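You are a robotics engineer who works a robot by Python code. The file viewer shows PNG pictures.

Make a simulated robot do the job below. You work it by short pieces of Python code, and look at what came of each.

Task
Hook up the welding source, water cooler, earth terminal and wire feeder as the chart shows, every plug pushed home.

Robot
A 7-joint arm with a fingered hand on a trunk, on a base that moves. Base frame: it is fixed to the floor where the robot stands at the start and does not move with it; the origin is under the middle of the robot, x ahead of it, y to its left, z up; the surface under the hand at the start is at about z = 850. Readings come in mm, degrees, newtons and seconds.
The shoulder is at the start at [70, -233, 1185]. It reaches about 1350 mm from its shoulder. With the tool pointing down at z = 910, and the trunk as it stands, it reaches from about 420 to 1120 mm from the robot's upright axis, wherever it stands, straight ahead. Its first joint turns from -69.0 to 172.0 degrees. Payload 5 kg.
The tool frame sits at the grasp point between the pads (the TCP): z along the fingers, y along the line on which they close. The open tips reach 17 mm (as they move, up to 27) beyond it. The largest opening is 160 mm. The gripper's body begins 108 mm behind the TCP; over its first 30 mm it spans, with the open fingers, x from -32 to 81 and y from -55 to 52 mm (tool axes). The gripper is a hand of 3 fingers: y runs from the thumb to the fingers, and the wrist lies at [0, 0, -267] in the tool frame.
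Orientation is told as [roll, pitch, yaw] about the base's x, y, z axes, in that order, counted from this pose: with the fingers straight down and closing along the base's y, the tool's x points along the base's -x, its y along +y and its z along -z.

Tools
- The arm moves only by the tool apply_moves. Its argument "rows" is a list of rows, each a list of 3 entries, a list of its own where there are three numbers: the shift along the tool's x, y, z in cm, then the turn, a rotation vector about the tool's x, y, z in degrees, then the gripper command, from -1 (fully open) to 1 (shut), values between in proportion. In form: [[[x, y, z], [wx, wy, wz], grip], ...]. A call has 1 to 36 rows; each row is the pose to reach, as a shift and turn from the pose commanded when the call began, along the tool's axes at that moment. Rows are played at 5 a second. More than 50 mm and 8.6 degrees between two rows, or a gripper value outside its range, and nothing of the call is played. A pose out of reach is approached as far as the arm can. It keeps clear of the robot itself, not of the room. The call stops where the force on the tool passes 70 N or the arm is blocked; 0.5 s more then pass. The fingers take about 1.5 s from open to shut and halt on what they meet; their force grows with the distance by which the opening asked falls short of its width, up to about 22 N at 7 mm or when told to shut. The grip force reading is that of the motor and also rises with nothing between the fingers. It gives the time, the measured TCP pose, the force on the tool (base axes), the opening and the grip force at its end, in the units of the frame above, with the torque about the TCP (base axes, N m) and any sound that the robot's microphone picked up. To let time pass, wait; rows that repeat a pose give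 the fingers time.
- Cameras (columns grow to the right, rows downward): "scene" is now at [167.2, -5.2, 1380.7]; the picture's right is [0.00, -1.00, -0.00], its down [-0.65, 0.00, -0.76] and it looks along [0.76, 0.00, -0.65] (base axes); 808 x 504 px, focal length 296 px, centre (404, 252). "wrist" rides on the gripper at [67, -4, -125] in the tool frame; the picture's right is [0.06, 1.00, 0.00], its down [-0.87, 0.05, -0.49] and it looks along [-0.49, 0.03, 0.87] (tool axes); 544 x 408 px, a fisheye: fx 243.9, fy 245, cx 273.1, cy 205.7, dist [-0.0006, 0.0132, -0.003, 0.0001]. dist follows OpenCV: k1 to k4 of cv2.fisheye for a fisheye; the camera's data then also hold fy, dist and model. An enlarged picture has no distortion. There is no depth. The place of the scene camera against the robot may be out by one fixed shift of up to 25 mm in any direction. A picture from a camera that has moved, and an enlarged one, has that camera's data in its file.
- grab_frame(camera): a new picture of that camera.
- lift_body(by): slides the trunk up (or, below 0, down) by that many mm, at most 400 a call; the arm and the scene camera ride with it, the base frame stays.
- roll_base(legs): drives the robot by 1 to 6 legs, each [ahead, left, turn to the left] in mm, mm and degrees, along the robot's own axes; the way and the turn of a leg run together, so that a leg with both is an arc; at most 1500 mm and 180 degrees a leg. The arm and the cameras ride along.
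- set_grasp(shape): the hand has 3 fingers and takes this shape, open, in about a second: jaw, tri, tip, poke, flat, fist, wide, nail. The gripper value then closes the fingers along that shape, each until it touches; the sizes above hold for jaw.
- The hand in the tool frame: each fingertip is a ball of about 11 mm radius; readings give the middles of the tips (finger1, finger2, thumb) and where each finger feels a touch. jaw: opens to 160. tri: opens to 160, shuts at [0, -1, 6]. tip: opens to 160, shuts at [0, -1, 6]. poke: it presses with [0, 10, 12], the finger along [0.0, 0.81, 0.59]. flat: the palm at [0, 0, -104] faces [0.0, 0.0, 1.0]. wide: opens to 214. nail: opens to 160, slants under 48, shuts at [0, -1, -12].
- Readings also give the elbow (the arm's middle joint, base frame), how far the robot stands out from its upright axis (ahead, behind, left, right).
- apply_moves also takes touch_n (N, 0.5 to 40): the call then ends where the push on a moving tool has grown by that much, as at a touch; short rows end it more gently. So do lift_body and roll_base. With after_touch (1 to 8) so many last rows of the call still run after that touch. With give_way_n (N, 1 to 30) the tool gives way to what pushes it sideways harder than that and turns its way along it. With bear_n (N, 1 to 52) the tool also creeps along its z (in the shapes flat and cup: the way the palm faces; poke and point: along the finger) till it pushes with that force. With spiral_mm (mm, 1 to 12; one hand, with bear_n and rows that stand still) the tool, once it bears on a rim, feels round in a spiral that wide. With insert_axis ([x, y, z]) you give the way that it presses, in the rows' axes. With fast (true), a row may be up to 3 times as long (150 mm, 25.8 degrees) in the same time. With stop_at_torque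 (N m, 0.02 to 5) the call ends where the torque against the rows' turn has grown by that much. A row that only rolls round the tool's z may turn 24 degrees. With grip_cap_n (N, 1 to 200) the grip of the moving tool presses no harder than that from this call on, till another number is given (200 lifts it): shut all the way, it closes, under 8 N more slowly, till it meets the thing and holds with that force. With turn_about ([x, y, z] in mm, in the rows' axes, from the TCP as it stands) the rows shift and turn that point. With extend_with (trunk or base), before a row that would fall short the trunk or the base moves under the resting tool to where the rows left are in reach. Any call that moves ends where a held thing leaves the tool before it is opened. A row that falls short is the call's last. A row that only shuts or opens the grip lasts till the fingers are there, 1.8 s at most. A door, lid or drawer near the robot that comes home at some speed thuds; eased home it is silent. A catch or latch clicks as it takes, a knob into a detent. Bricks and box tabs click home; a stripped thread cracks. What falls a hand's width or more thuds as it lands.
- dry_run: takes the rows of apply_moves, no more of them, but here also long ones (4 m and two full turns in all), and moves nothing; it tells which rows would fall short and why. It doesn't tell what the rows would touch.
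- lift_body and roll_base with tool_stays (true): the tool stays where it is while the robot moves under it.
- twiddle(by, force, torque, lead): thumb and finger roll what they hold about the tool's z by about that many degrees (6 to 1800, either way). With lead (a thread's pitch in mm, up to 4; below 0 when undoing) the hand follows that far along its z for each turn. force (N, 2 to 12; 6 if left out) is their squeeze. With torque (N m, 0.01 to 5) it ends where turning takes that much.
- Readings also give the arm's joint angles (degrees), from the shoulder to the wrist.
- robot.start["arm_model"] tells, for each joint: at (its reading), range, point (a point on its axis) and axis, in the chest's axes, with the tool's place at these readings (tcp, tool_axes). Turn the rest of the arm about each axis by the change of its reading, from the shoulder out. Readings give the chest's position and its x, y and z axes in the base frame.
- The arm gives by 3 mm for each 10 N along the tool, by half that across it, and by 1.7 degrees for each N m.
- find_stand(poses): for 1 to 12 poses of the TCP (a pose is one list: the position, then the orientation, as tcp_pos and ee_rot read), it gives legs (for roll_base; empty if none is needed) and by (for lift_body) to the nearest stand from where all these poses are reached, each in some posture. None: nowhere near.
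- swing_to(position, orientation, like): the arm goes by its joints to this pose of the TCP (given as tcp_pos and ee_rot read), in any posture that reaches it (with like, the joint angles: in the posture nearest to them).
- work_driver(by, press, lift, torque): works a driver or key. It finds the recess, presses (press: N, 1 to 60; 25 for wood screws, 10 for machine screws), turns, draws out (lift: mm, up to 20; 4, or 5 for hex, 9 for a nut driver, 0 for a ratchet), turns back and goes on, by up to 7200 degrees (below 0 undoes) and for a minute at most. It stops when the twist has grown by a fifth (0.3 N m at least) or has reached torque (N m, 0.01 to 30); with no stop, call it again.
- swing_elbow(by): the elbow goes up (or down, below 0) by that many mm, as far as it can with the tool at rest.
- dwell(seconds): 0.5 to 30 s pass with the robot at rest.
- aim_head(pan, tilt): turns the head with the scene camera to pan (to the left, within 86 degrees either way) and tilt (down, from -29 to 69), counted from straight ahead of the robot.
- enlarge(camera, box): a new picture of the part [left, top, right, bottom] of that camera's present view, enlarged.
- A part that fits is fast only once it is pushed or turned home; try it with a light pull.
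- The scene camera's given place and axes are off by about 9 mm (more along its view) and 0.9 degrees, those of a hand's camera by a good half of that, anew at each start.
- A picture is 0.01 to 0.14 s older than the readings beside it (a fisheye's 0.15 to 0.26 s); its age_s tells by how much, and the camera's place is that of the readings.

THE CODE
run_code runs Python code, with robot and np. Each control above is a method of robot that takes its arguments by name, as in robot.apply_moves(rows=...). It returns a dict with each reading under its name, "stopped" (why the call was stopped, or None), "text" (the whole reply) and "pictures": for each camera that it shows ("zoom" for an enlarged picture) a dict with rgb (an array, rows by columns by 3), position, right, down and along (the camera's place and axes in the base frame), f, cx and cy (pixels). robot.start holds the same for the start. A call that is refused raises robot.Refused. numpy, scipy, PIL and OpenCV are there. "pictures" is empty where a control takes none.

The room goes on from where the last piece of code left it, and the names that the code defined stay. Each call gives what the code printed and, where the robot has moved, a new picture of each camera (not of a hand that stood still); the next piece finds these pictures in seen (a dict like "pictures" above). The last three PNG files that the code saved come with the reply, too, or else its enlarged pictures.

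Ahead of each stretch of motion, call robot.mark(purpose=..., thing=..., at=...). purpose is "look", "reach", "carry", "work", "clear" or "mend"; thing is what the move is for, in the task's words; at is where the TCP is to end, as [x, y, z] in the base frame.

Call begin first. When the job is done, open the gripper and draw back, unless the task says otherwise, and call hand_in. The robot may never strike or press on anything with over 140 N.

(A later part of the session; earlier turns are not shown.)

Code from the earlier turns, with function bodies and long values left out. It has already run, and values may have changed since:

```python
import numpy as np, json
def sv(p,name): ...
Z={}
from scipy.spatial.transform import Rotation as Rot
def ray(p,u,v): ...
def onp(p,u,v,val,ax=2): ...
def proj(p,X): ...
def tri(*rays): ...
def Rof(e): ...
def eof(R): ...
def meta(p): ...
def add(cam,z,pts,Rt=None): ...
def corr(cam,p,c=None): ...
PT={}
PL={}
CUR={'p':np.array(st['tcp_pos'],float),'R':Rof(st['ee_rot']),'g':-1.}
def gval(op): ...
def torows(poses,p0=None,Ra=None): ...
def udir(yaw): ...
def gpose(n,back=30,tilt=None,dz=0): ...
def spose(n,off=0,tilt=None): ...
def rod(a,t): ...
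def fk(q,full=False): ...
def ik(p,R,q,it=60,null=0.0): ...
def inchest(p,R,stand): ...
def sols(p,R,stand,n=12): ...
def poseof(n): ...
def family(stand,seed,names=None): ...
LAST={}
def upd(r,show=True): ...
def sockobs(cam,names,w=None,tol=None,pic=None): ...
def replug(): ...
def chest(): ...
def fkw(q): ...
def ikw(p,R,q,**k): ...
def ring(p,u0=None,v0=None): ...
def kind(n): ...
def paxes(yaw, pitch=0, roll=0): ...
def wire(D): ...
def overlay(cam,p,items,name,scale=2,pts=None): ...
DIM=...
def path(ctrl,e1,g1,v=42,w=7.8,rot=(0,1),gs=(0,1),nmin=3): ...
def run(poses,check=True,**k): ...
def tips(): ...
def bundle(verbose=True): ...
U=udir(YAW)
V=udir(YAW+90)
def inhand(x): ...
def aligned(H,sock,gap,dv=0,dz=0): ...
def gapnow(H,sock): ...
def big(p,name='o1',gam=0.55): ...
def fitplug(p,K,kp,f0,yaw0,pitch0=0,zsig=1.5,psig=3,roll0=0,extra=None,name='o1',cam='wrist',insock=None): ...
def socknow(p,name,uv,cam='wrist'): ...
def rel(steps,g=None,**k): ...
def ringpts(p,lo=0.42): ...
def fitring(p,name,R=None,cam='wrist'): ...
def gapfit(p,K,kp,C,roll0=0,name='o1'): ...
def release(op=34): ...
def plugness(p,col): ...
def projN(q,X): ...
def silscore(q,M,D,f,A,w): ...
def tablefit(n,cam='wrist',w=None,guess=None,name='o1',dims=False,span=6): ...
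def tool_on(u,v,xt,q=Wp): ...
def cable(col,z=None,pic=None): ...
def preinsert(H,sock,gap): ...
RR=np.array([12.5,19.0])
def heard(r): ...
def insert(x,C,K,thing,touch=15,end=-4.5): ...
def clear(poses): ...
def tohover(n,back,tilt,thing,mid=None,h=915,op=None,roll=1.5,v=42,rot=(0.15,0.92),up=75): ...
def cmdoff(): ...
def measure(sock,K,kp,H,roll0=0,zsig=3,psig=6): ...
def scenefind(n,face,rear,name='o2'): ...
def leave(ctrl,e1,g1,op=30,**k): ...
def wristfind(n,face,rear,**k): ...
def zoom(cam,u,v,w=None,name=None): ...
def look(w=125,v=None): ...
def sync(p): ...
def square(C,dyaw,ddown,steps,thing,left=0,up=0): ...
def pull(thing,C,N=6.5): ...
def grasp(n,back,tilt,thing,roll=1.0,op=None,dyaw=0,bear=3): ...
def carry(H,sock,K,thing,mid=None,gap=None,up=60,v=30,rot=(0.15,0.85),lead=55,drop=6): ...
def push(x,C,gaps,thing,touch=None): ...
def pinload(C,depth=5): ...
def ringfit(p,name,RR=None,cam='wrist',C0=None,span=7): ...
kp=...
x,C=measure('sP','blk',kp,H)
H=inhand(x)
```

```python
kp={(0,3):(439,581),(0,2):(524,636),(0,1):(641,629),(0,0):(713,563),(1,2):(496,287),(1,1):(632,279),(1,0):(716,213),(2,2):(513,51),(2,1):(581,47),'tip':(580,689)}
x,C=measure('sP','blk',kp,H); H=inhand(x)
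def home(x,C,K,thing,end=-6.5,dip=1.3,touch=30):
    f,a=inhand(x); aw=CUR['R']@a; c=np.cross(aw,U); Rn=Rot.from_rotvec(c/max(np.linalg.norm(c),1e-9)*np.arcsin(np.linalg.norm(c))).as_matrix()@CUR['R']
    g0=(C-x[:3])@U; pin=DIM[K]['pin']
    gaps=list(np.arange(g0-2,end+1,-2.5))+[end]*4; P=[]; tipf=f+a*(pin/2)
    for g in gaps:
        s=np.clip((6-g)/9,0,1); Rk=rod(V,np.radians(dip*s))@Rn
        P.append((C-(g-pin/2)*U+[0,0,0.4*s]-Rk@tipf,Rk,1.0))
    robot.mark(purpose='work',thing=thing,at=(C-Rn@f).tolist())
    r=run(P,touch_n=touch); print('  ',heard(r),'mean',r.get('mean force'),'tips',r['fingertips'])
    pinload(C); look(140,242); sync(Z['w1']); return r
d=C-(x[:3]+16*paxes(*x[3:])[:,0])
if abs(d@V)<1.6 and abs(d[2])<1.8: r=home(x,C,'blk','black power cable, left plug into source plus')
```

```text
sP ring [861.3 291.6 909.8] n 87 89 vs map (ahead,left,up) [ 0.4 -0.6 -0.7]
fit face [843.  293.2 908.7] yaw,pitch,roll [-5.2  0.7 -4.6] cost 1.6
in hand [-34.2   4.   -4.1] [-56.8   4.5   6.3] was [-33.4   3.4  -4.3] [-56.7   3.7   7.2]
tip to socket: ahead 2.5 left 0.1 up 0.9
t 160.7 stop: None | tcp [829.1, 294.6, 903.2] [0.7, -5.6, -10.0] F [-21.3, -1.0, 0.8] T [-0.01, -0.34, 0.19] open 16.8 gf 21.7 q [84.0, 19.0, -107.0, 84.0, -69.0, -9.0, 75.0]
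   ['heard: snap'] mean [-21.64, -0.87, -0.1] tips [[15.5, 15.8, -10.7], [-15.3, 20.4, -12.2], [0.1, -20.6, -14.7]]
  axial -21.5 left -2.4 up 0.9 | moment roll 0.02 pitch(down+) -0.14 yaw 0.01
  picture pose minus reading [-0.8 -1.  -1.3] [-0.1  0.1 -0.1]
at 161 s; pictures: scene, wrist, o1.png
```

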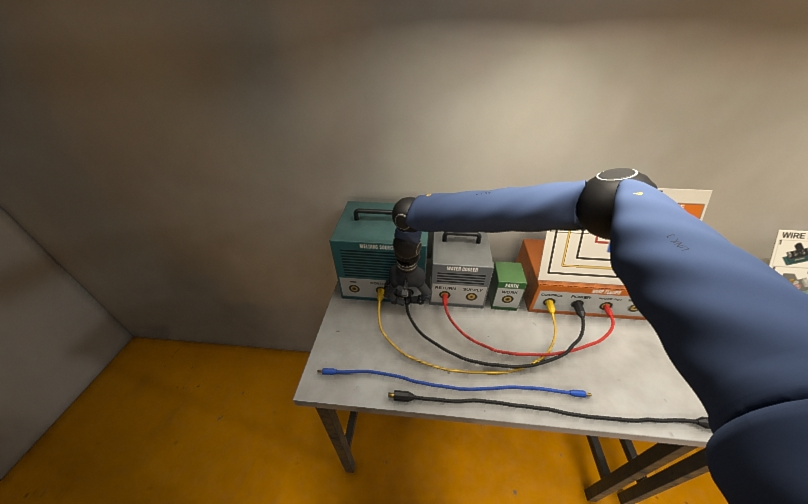

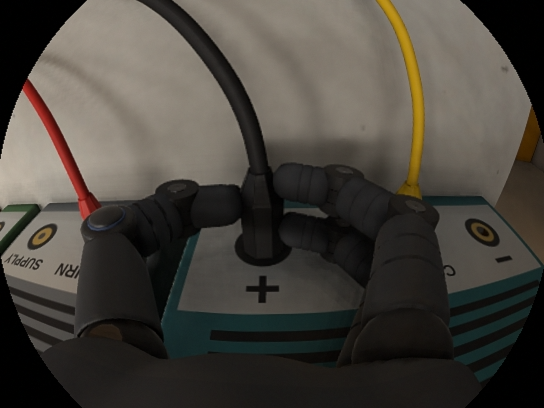

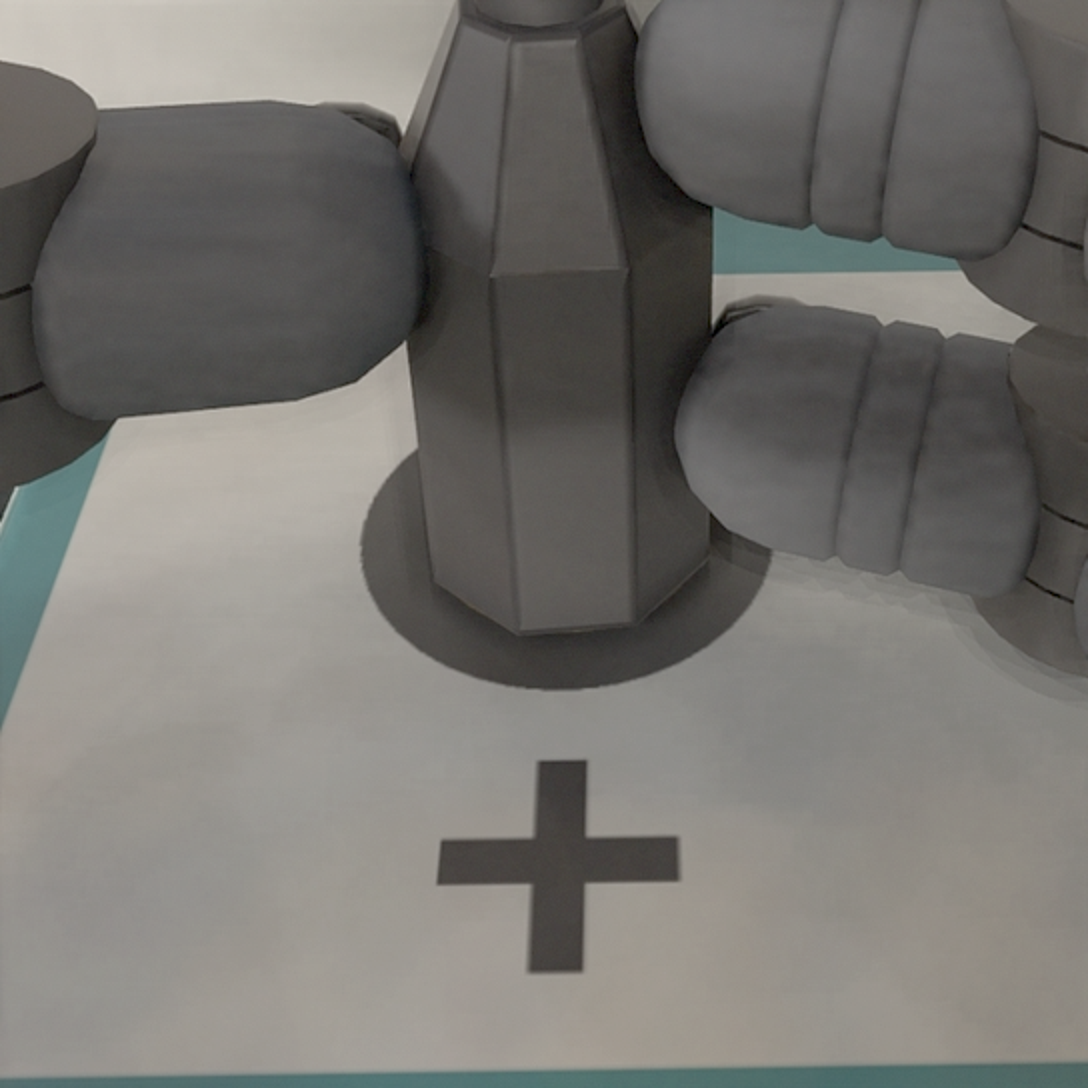

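```python
C=ringfit(Z['w1'],'sP',RR,C0=C,span=3)
kp={(0,3):(433,579),(0,2):(518,634),(0,1):(636,627),(0,0):(708,560),(1,2):(492,276),(1,1):(628,269),(2,2):(511,39),(2,1):(581,36)}
xg=gapfit(Z['w1'],'blk',kp,C,-4,name=None)
def pull(thing,C,N=6.5):
    ax=np.array(LAST.get('mean force') or LAST['ft_force'])@U; d=0.41*(N-ax)
    robot.mark(purpose='work',thing=thing+': light pull',at=CUR['p'].tolist())
    r=rel([-k*d*U for k in (0.4,0.8,1,1,1)]); pinload(C); return r
r=pull('black power cable, left plug',C); look(140,242)
scenefind('bluL',(320,371.5),(333,372.5),name='o2')
```

```text
sP ring [861.4 291.1 909.8] n 58 72 vs map (ahead,left,up) [ 0.5 -1.1 -0.7]
gap -0.0 yaw -6.0 pitch -0.1 roll -4.7 cost 0.6
t 161.8 stop: None | tcp [828.5, 294.5, 904.3] [0.8, -5.2, -10.4] F [8.7, -0.3, -2.8] T [0.03, 0.02, 0.25] open 16.3 gf 21.7 q [84.0, 19.0, -106.0, 84.0, -69.0, -9.0, 76.0]
  tips [[15.5, 15.8, -10.7], [-15.3, 20.4, -12.2], [0.5, -21.6, -12.8]] touch [[10.9, 8.4, -10.7], [-15.9, 13.8, -9.4], [1.2, -12.6, -12.3]] mean [6.9, -1.02, -2.96] []
  axial 6.9 left 0.3 up -2.0 | moment roll 0.04 pitch(down+) -0.07 yaw -0.03
bluL scene face [605.3 541.8 858.6] yaw 87.6 moved [-1.  -7.5  0. ] score 0.68
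room to the fronts 278.2492478124114
at 162 s; pictures: scene, wrist, o1.png, o2.png
```

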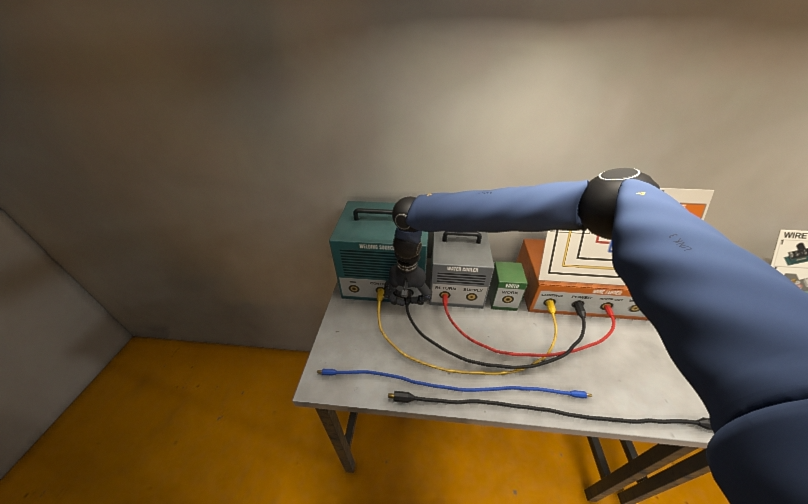

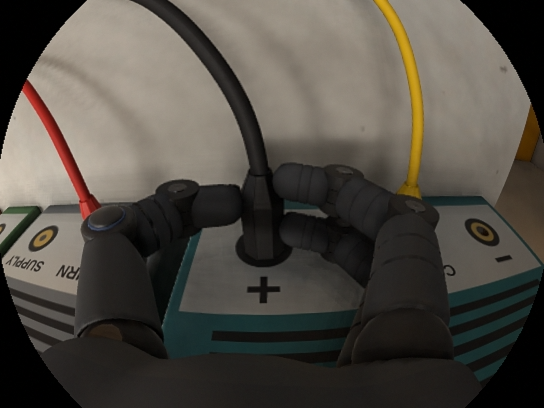

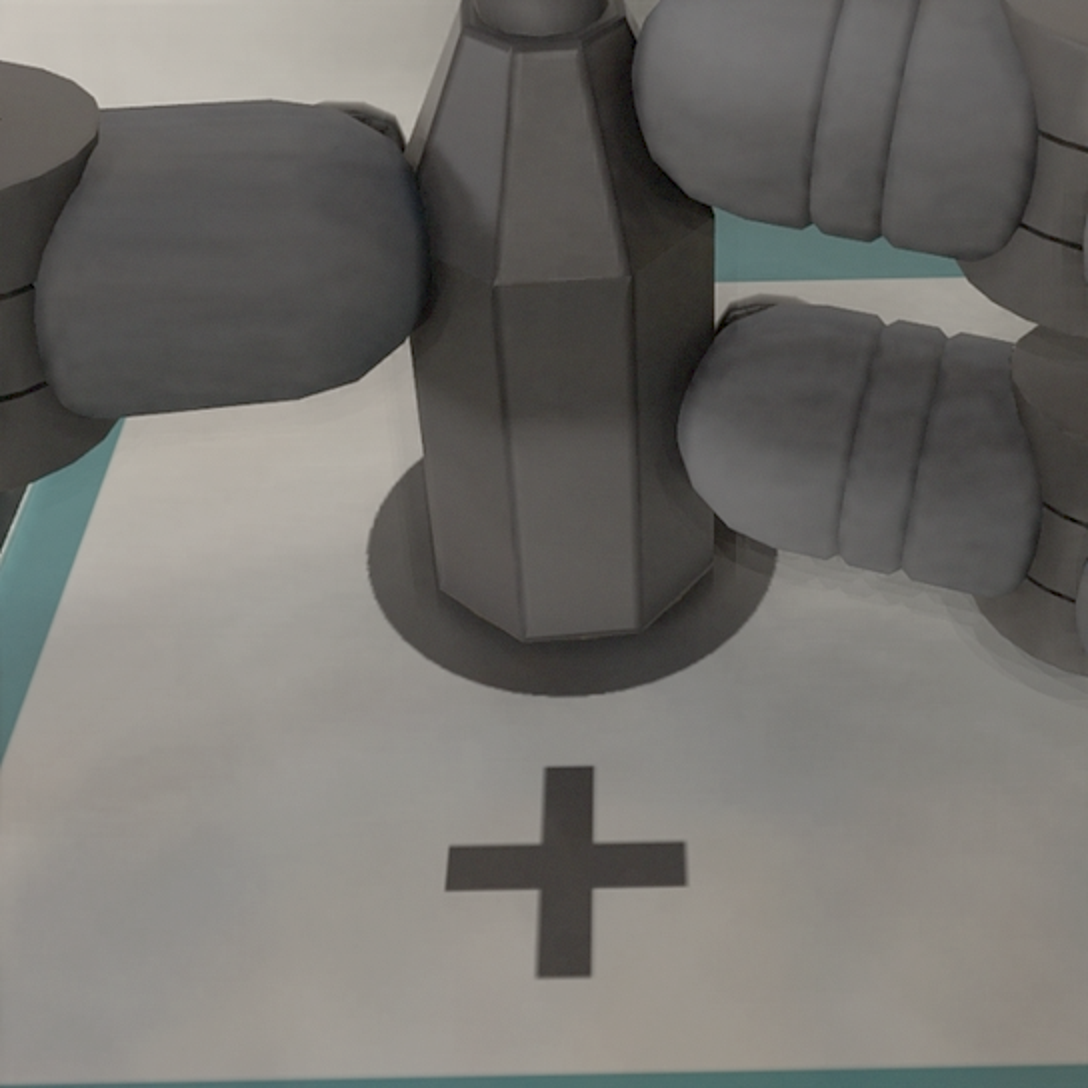

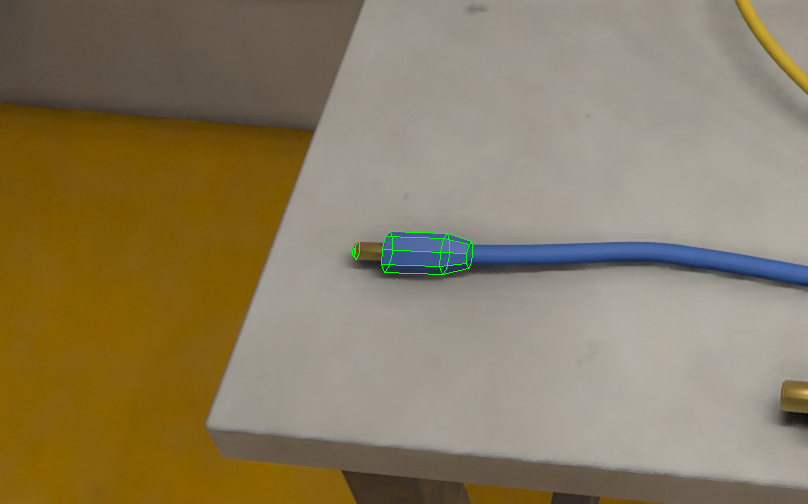

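```python
scenefind('bluR',(586,394.5),(571,393),name='o2')
r=tohover('bluR',27.5,1,'blue water hose, right plug',roll=1,h=895,up=90,op=31,mid=[np.array([680,250,1010.]),np.array([560,-100,1000.])])
if r: tablefit('bluR',w=120,dims=True)
```

```text
bluR scene face [ 536.  -184.8  858.6] yaw -95.3 moved [-0.6  1.7  0. ] score 0.68
room to the fronts 276.868737039326
22 clear 65.9 z [905, 905, 905, 913, 934, 958, 974, 983, 989, 993, 996, 997, 997, 997, 995, 992, 987, 979, 962, 931, 904, 895]
t 166.8 stop: None | tcp [534.1, -154.7, 897.4] [0.8, -1.1, -95.8] F [0.3, 0.8, -0.6] T [-0.01, 0.01, -0.03] open 32.0 gf 0.0 q [88.0, 71.0, -118.0, 119.0, -64.0, -16.0, 140.0]
dims 8.330777023600492 39.260659593732264
bluR wrist face [ 536.3 -184.1  858.6] yaw -95.8 moved [0.4 0.7 0. ] score 0.90
at 167 s; pictures: scene, wrist, o2.png, o1.png
```

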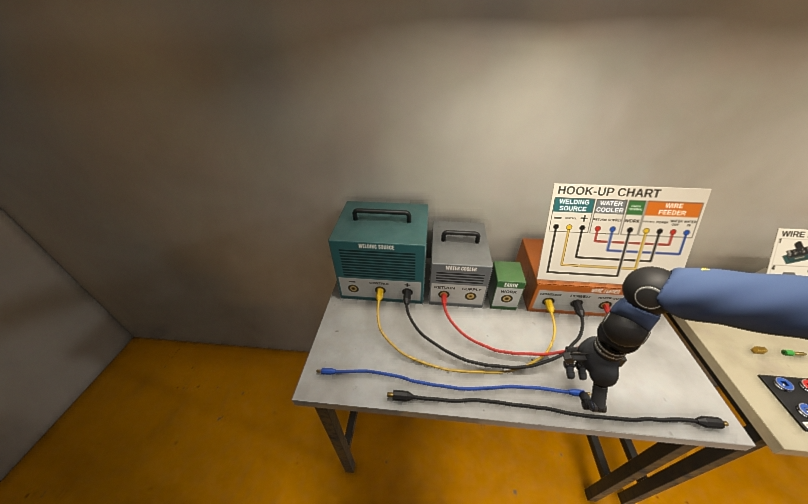

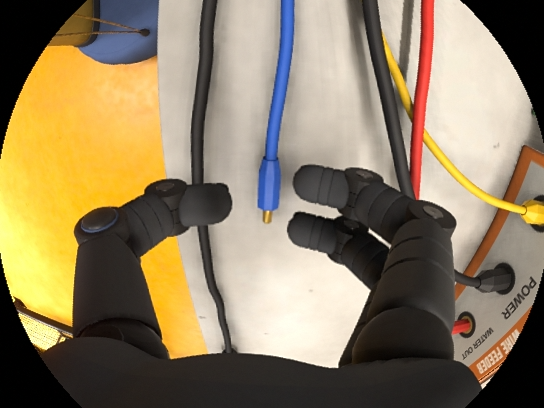

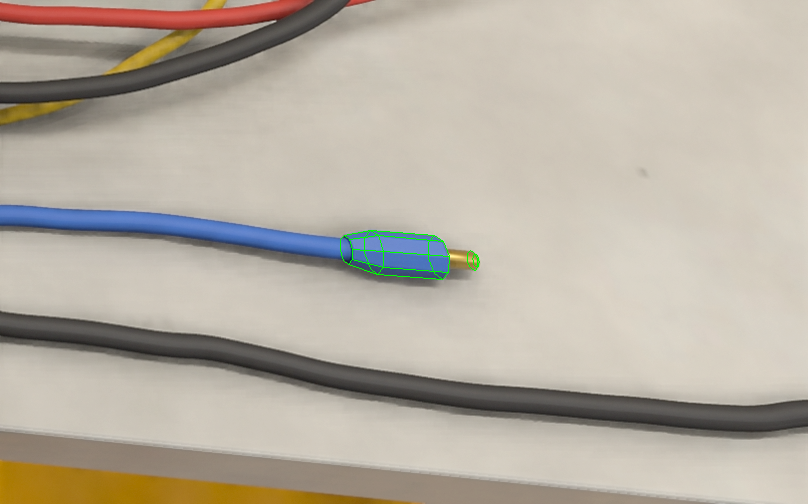

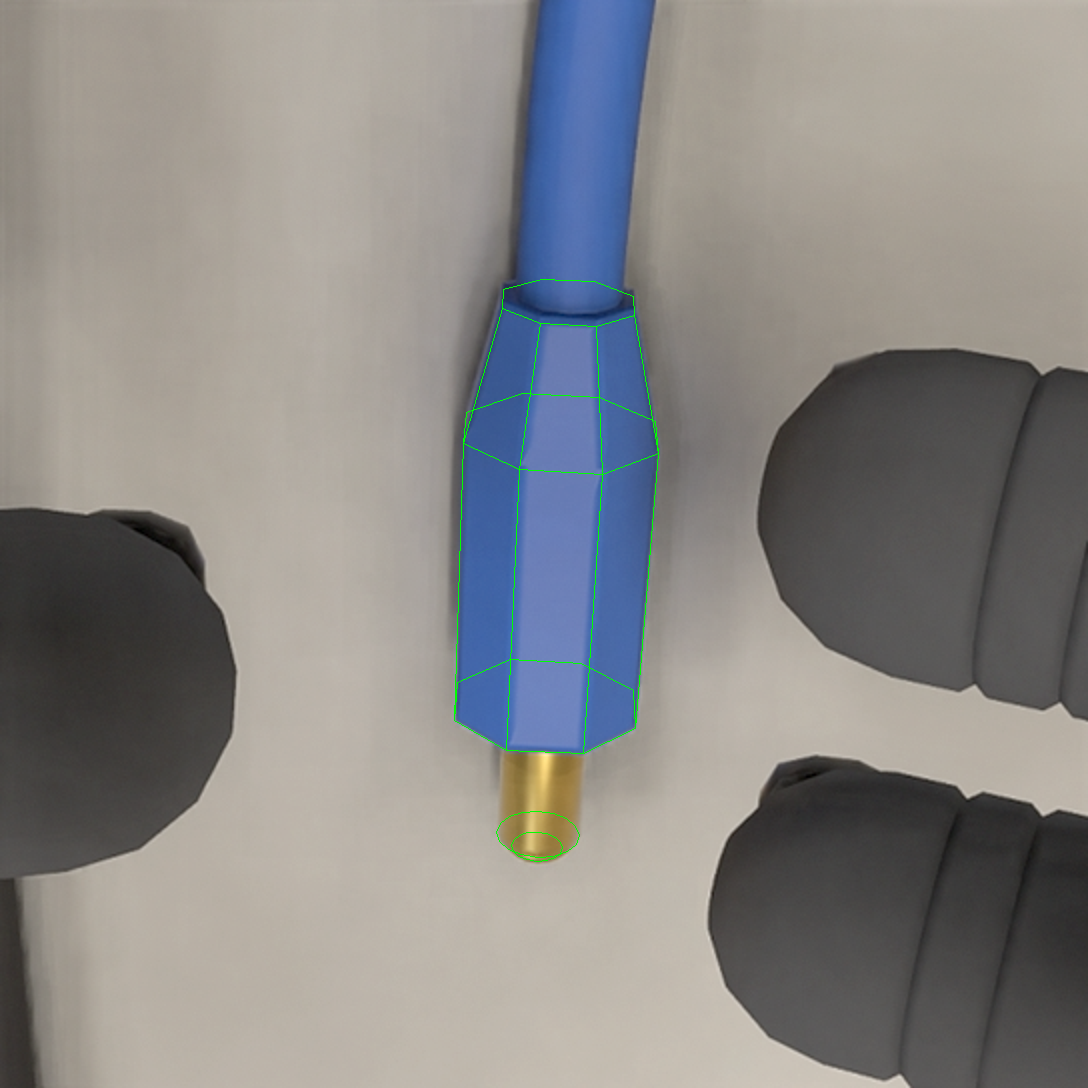

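```python
r=grasp('bluR',26.5,0.5,'blue water hose, right plug',roll=0.8,dyaw=1.5)
```

```text
picture pose minus reading [-0.8  0.6  0.1] [-0.1  0.1 -0. ]
t 168.4 stop: None | tcp [542.1, -159.0, 851.4] [0.6, -0.4, -94.2] F [0.0, 0.1, 1.4] T [0.01, 0.11, 0.01] open 24.8 gf 0.2 q [84.0, 69.0, -120.0, 115.0, -58.0, -17.0, 136.0]
bluR wrist face [ 537.1 -183.8  858.6] yaw -95.5 moved [0.8 0.4 0. ] score 0.88
  picture pose minus reading [-1.8  1.1 -2. ] [-0.1  0.1  0.2]
  left to shift: ahead -0.5 side 0.1
t 171.5 stop: None | tcp [541.0, -158.9, 846.8] [0.7, -0.4, -94.1] F [-0.1, -0.1, 5.1] T [0.01, -0.01, 0.0] open 10.1 gf 22.5 q [84.0, 69.0, -120.0, 115.0, -58.0, -17.0, 136.0]
  tips [[15.1, 12.7, -12.0], [-15.2, 15.4, -11.6], [-0.6, -16.9, -13.6]] touch [[13.6, 5.9, -11.2], [-14.5, 7.6, -12.2], [0.5, -9.7, -12.8]]
  picture pose minus reading [-0.4  1.   1.3] [ 0.1 -0.   0.1]
at 172 s; pictures: scene, wrist, o1.png
```

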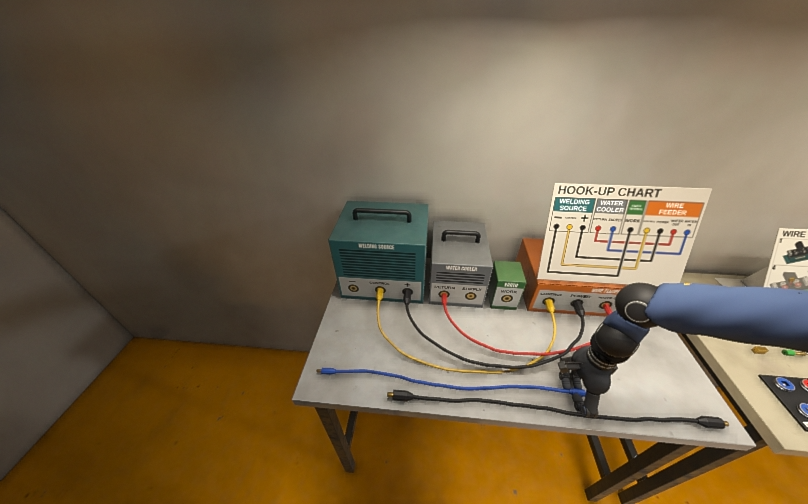

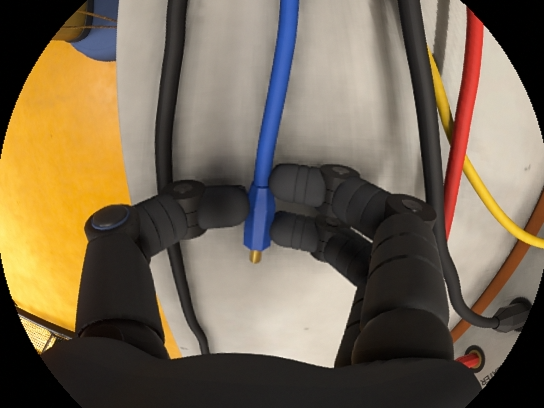

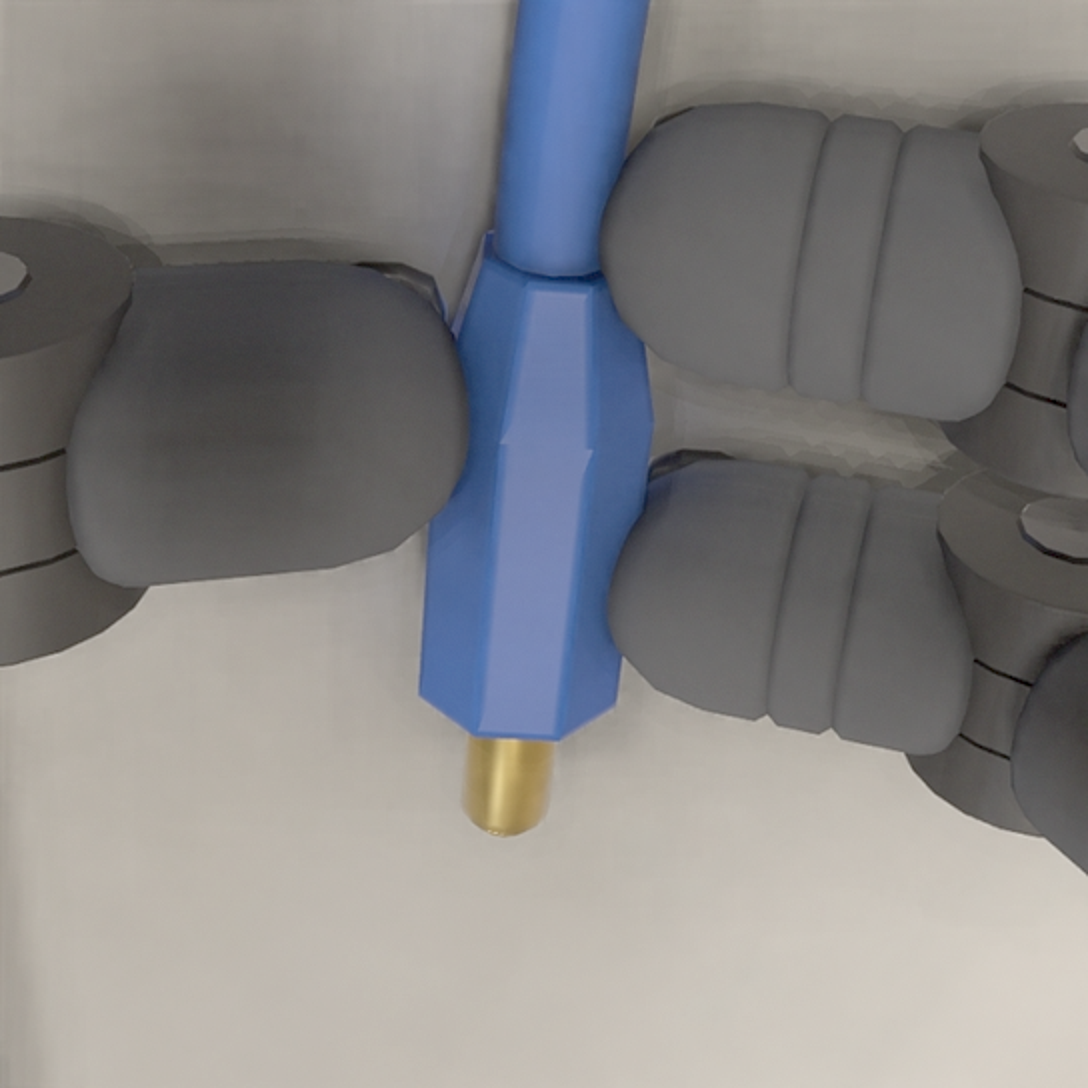

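```python
kp={(0,3):(419,695),(0,2):(477,737),(0,1):(560,741),(0,0):(617,705),(1,2):(500,443),(1,1):(593,450),(1,0):(654,421),(2,2):(528,284),(2,1):(592,287),'tip':(504,837)}
f0=PL['bluR'][0].copy()
x=fitplug(Z['w1'],'red',kp,f0,PL['bluR'][1],zsig=2,psig=2,name=None); H=inhand(x); print(H[0],H[1]*57.3)
print('tips in the plug frame',(tips()-x[:3])@paxes(x[3],x[4],0))
PT['fI']=np.array([788.2,-444.2,910.3])
r=carry(H,'fI','red','blue water hose, right plug to feeder WATER IN',mid=[np.array([535,-330,905.]),np.array([540,-450,905.])],up=45,drop=3,lead=90,rot=(0.3,0.88),gap=23,v=36)
```

```text
fit face [ 537.9 -184.9  858.6] yaw,pitch,roll [-96.9   0.   -2.4] cost 0.4
[-27.2  -0.7 -10.4] [-57.2  -2.8   0.3]
tips in the plug frame [[-42.9  11.3   1.6]
 [-12.8  15.5   1.4]
 [-25.8 -17.5   2.8]]
19 clear 12.4 ee [ 0.8 -0.4 -2.9] path [[541, -160, 856], [541, -213, 882], [546, -282, 894], [556, -328, 899], [569, -362, 901], [587, -389, 902], [612, -412, 902], [647, -428, 902], [706, -437, 900], [738, -440, 900]]
t 175.7 stop: None | tcp [738.7, -440.3, 900.0] [0.4, -0.6, -3.0] F [0.2, -0.3, -1.0] T [0.01, 0.0, -0.01] open 9.6 gf 21.8 q [92.0, 64.0, -123.0, 70.0, -60.0, 11.0, 12.0]
  tips [[15.1, 12.7, -12.0], [-15.2, 15.4, -11.6], [-0.6, -16.9, -13.6]] touch [[12.0, 5.9, -11.8], [-15.7, 6.6, -13.2], [-1.3, -8.6, -14.5]] []
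  picture pose minus reading [ 0.7 -1.2 -0.4] [-0. -0. -0.]
at 176 s; pictures: scene, wrist, o1.png
```

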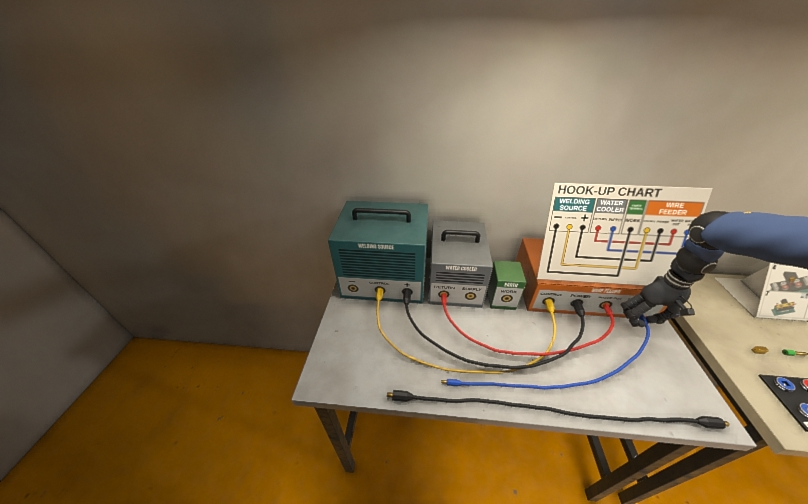

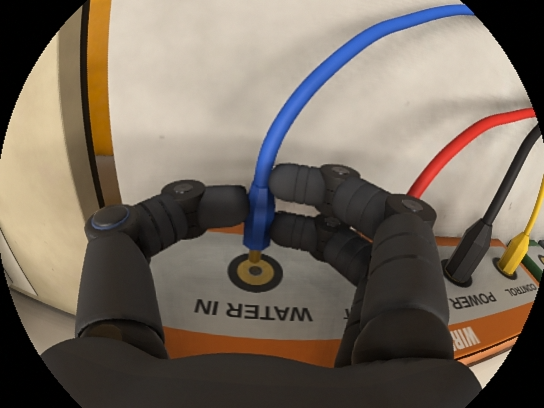

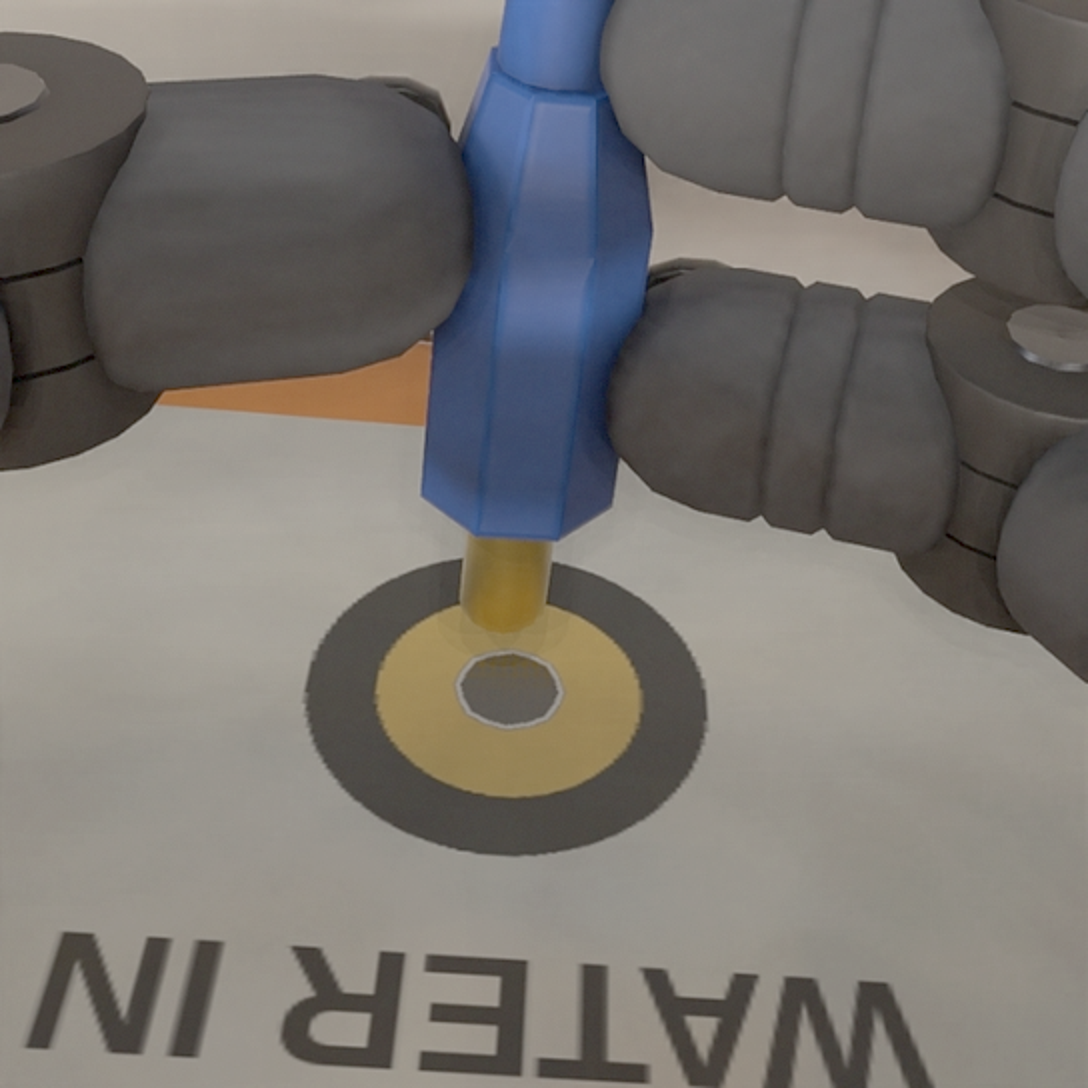

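```python
kp={(0,3):(421,495),(0,2):(477,537),(0,1):(557,541),(0,0):(613,505),(1,2):(505,254),(1,1):(595,260),(1,0):(652,230),(2,2):(533,96),(2,1):(597,99),'tip':(504,632)}
x,C=measure('fI','red',kp,H); H=inhand(x)
M0=np.array(LAST['wrist_torque']); F0=np.array([0,0,-0.5])
```

```text
fI ring [ 791.3 -445.5  911.2] n 107 111 vs map (ahead,left,up) [ 3.2 -0.9  0.9]
fit face [ 766.  -444.   910.3] yaw,pitch,roll [-6.5 -0.4 -3.5] cost 0.5
in hand [-26.8  -1.1 -10.5] [-57.2  -3.5   1. ] was [-27.2  -0.7 -10.4] [-57.2  -2.8   0.3]
tip to socket: ahead 9.3 left 1.3 up 1.0
at 176 s; pictures: o1.png
```

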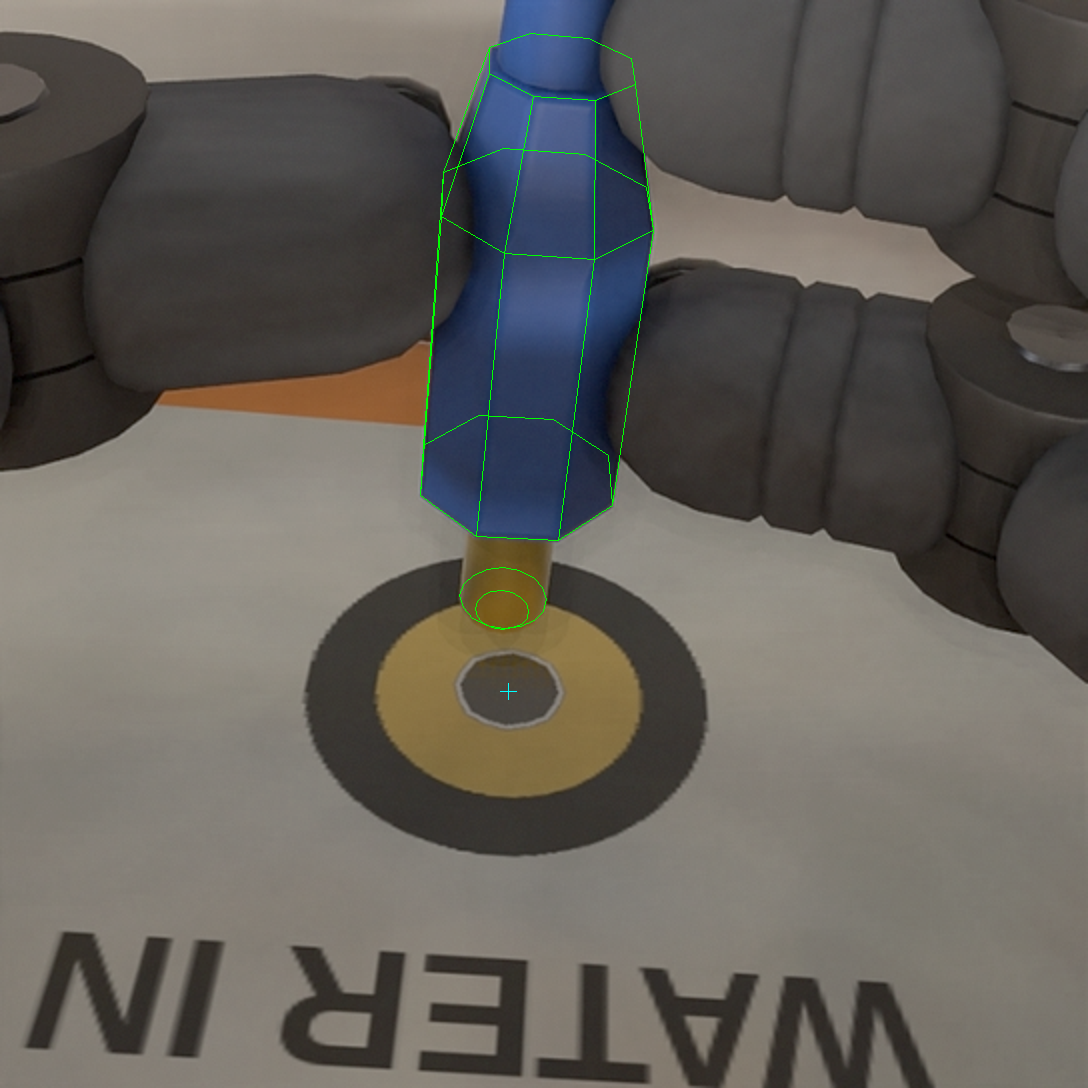

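```python
r=home(x,C,'red','blue water hose, right plug into feeder WATER IN')
```

```text
t 179.1 stop: None | tcp [762.9, -441.9, 899.6] [0.4, 0.0, -2.2] F [-20.7, 3.1, 0.2] T [-0.06, -0.23, -0.02] open 9.2 gf 22.3 q [90.0, 60.0, -123.0, 64.0, -60.0, 14.0, 10.0]
   ['heard: snap'] mean [-19.8, 2.94, -0.25] tips [[15.3, 14.4, -12.4], [-15.2, 15.4, -11.6], [-0.6, -16.9, -13.6]]
  axial -20.0 left 1.0 up 0.2 | moment roll -0.04 pitch(down+) 0.00 yaw -0.03
  picture pose minus reading [ 0.7 -0.6  1.5] [-0.1  0.   0. ]
at 179 s; pictures: scene, wrist, o1.png
```

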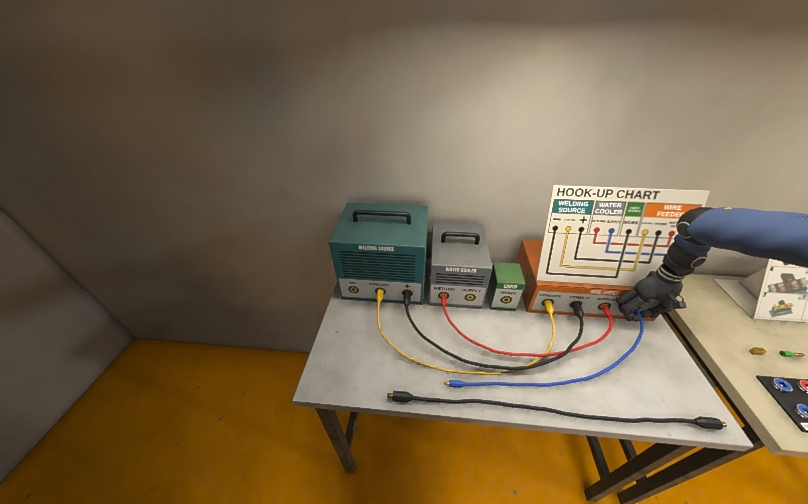

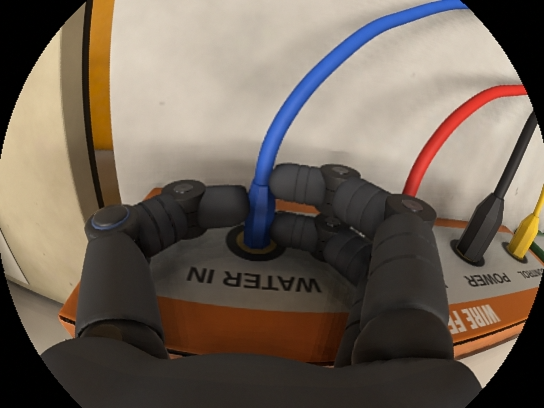

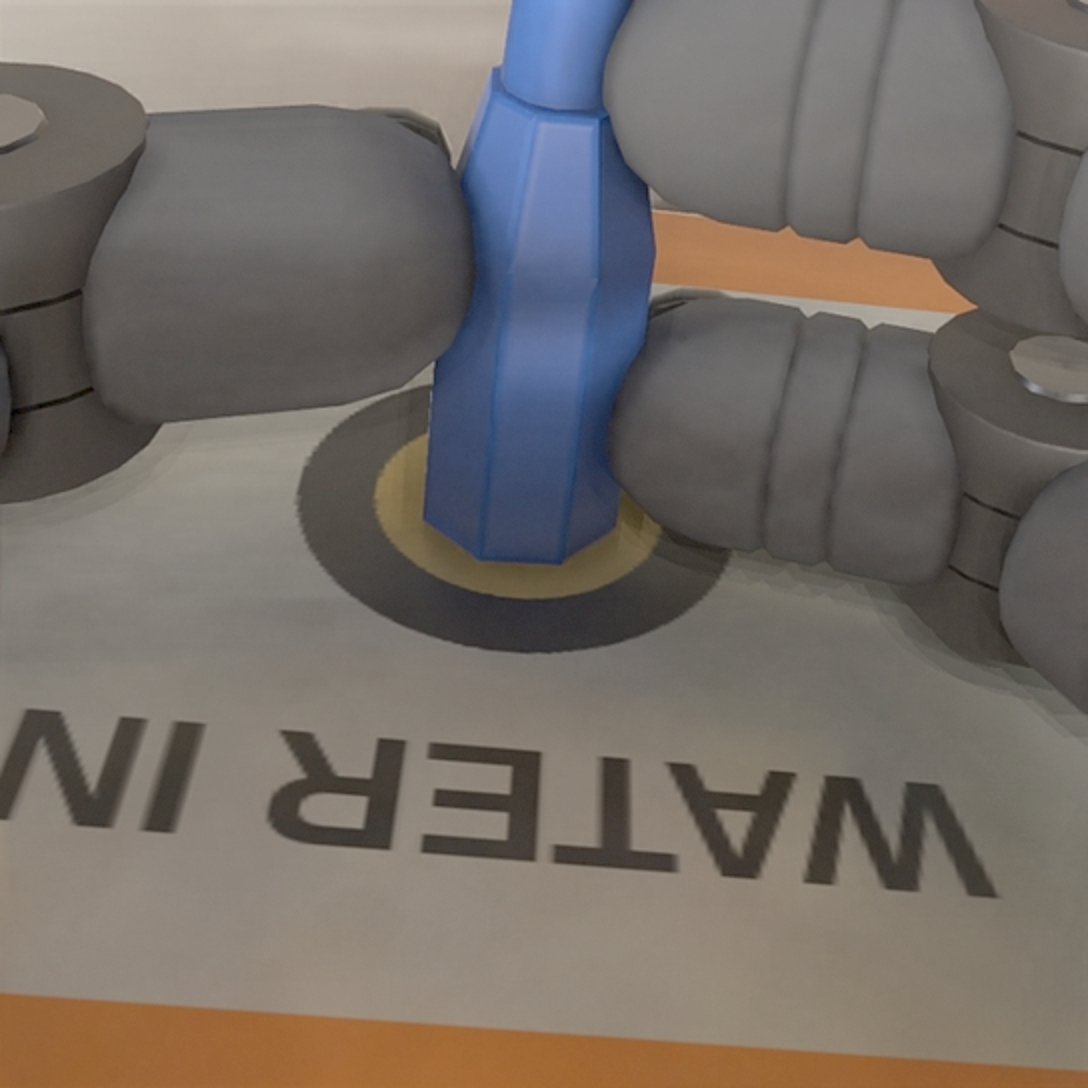

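```python
C=ringfit(Z['w1'],'fI',RR,C0=C)
kp={(0,3):(425,520),(0,2):(481,559),(0,1):(563,563),(0,0):(616,527),(1,2):(511,273),(1,1):(597,280),(1,0):(655,250),(2,2):(535,111),(2,1):(598,115)}
g=gapfit(Z['w1'],'red',kp,C,-3.5)
```

```text
fI ring [ 789.3 -444.4  912. ] n 73 77 vs map (ahead,left,up) [ 1.2 -0.   1.7]
gap 0.3 yaw -5.5 pitch -1.2 roll -4.4 cost 2.0
at 179 s; pictures: o1.png
```

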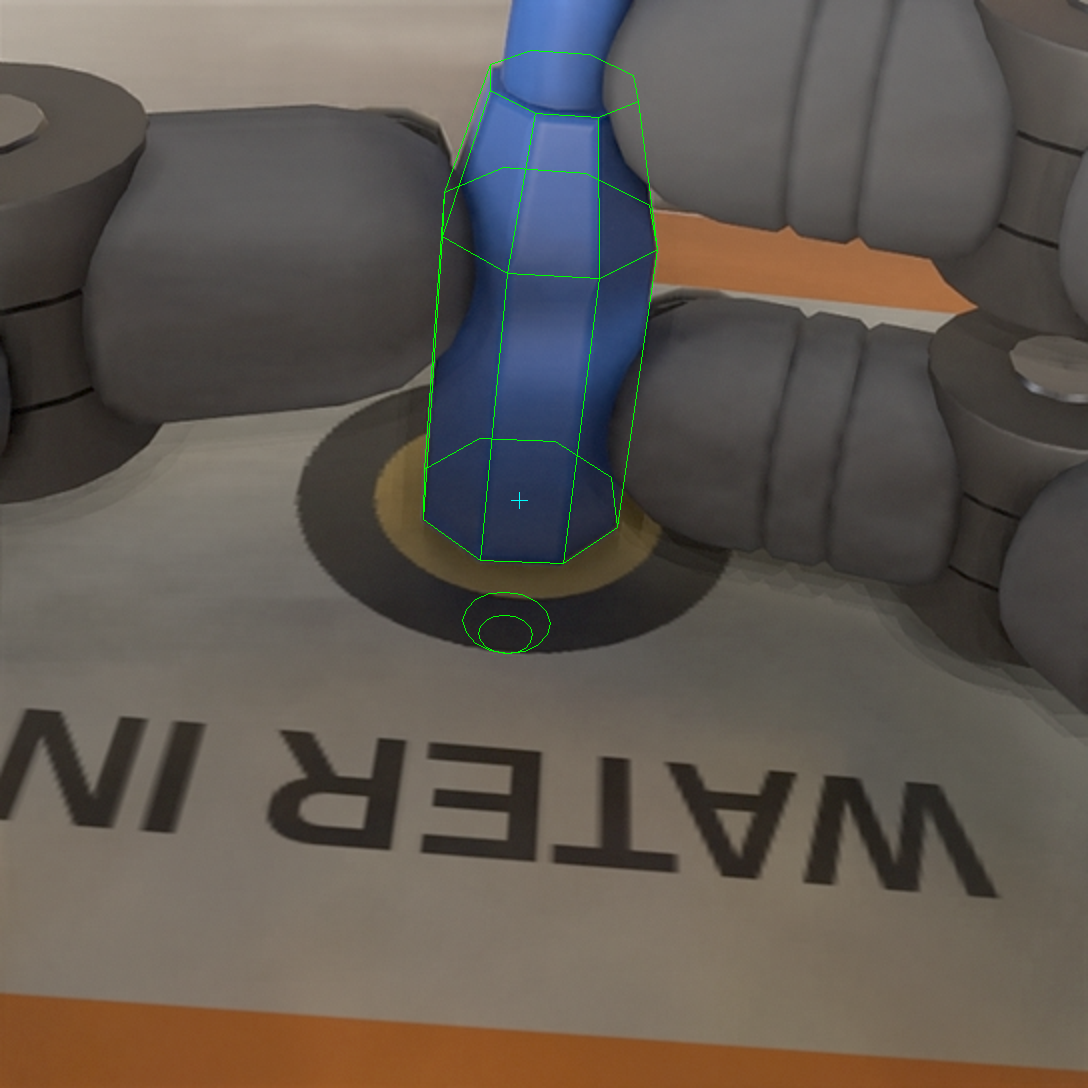

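```python
r=pull('blue water hose, right plug in feeder WATER IN',C)
look(140,242); sync(Z['w1'])
p=zoom('scene',455,383,70); big(p,'o2')
```

```text
t 180.2 stop: None | tcp [762.5, -441.1, 899.7] [0.4, 0.0, -2.1] F [4.3, -2.9, -2.4] T [0.03, 0.06, -0.01] open 9.1 gf 21.9 q [90.0, 60.0, -122.0, 65.0, -60.0, 13.0, 10.0]
  tips [[15.3, 12.5, -12.4], [-15.2, 15.4, -11.6], [-0.3, -18.3, -14.1]] touch [[11.5, 5.8, -11.7], [-14.7, 7.2, -11.9], [-0.8, -9.3, -12.8]] mean [3.67, -2.92, -2.09] []
  axial 3.9 left -2.5 up -1.6 | moment roll -0.02 pitch(down+) -0.04 yaw 0.08
  picture pose minus reading [ 0.3 -0.8  0.4] [ 0.1 -0.   0. ]
at 180 s; pictures: scene, wrist, o1.png, o2.png
```

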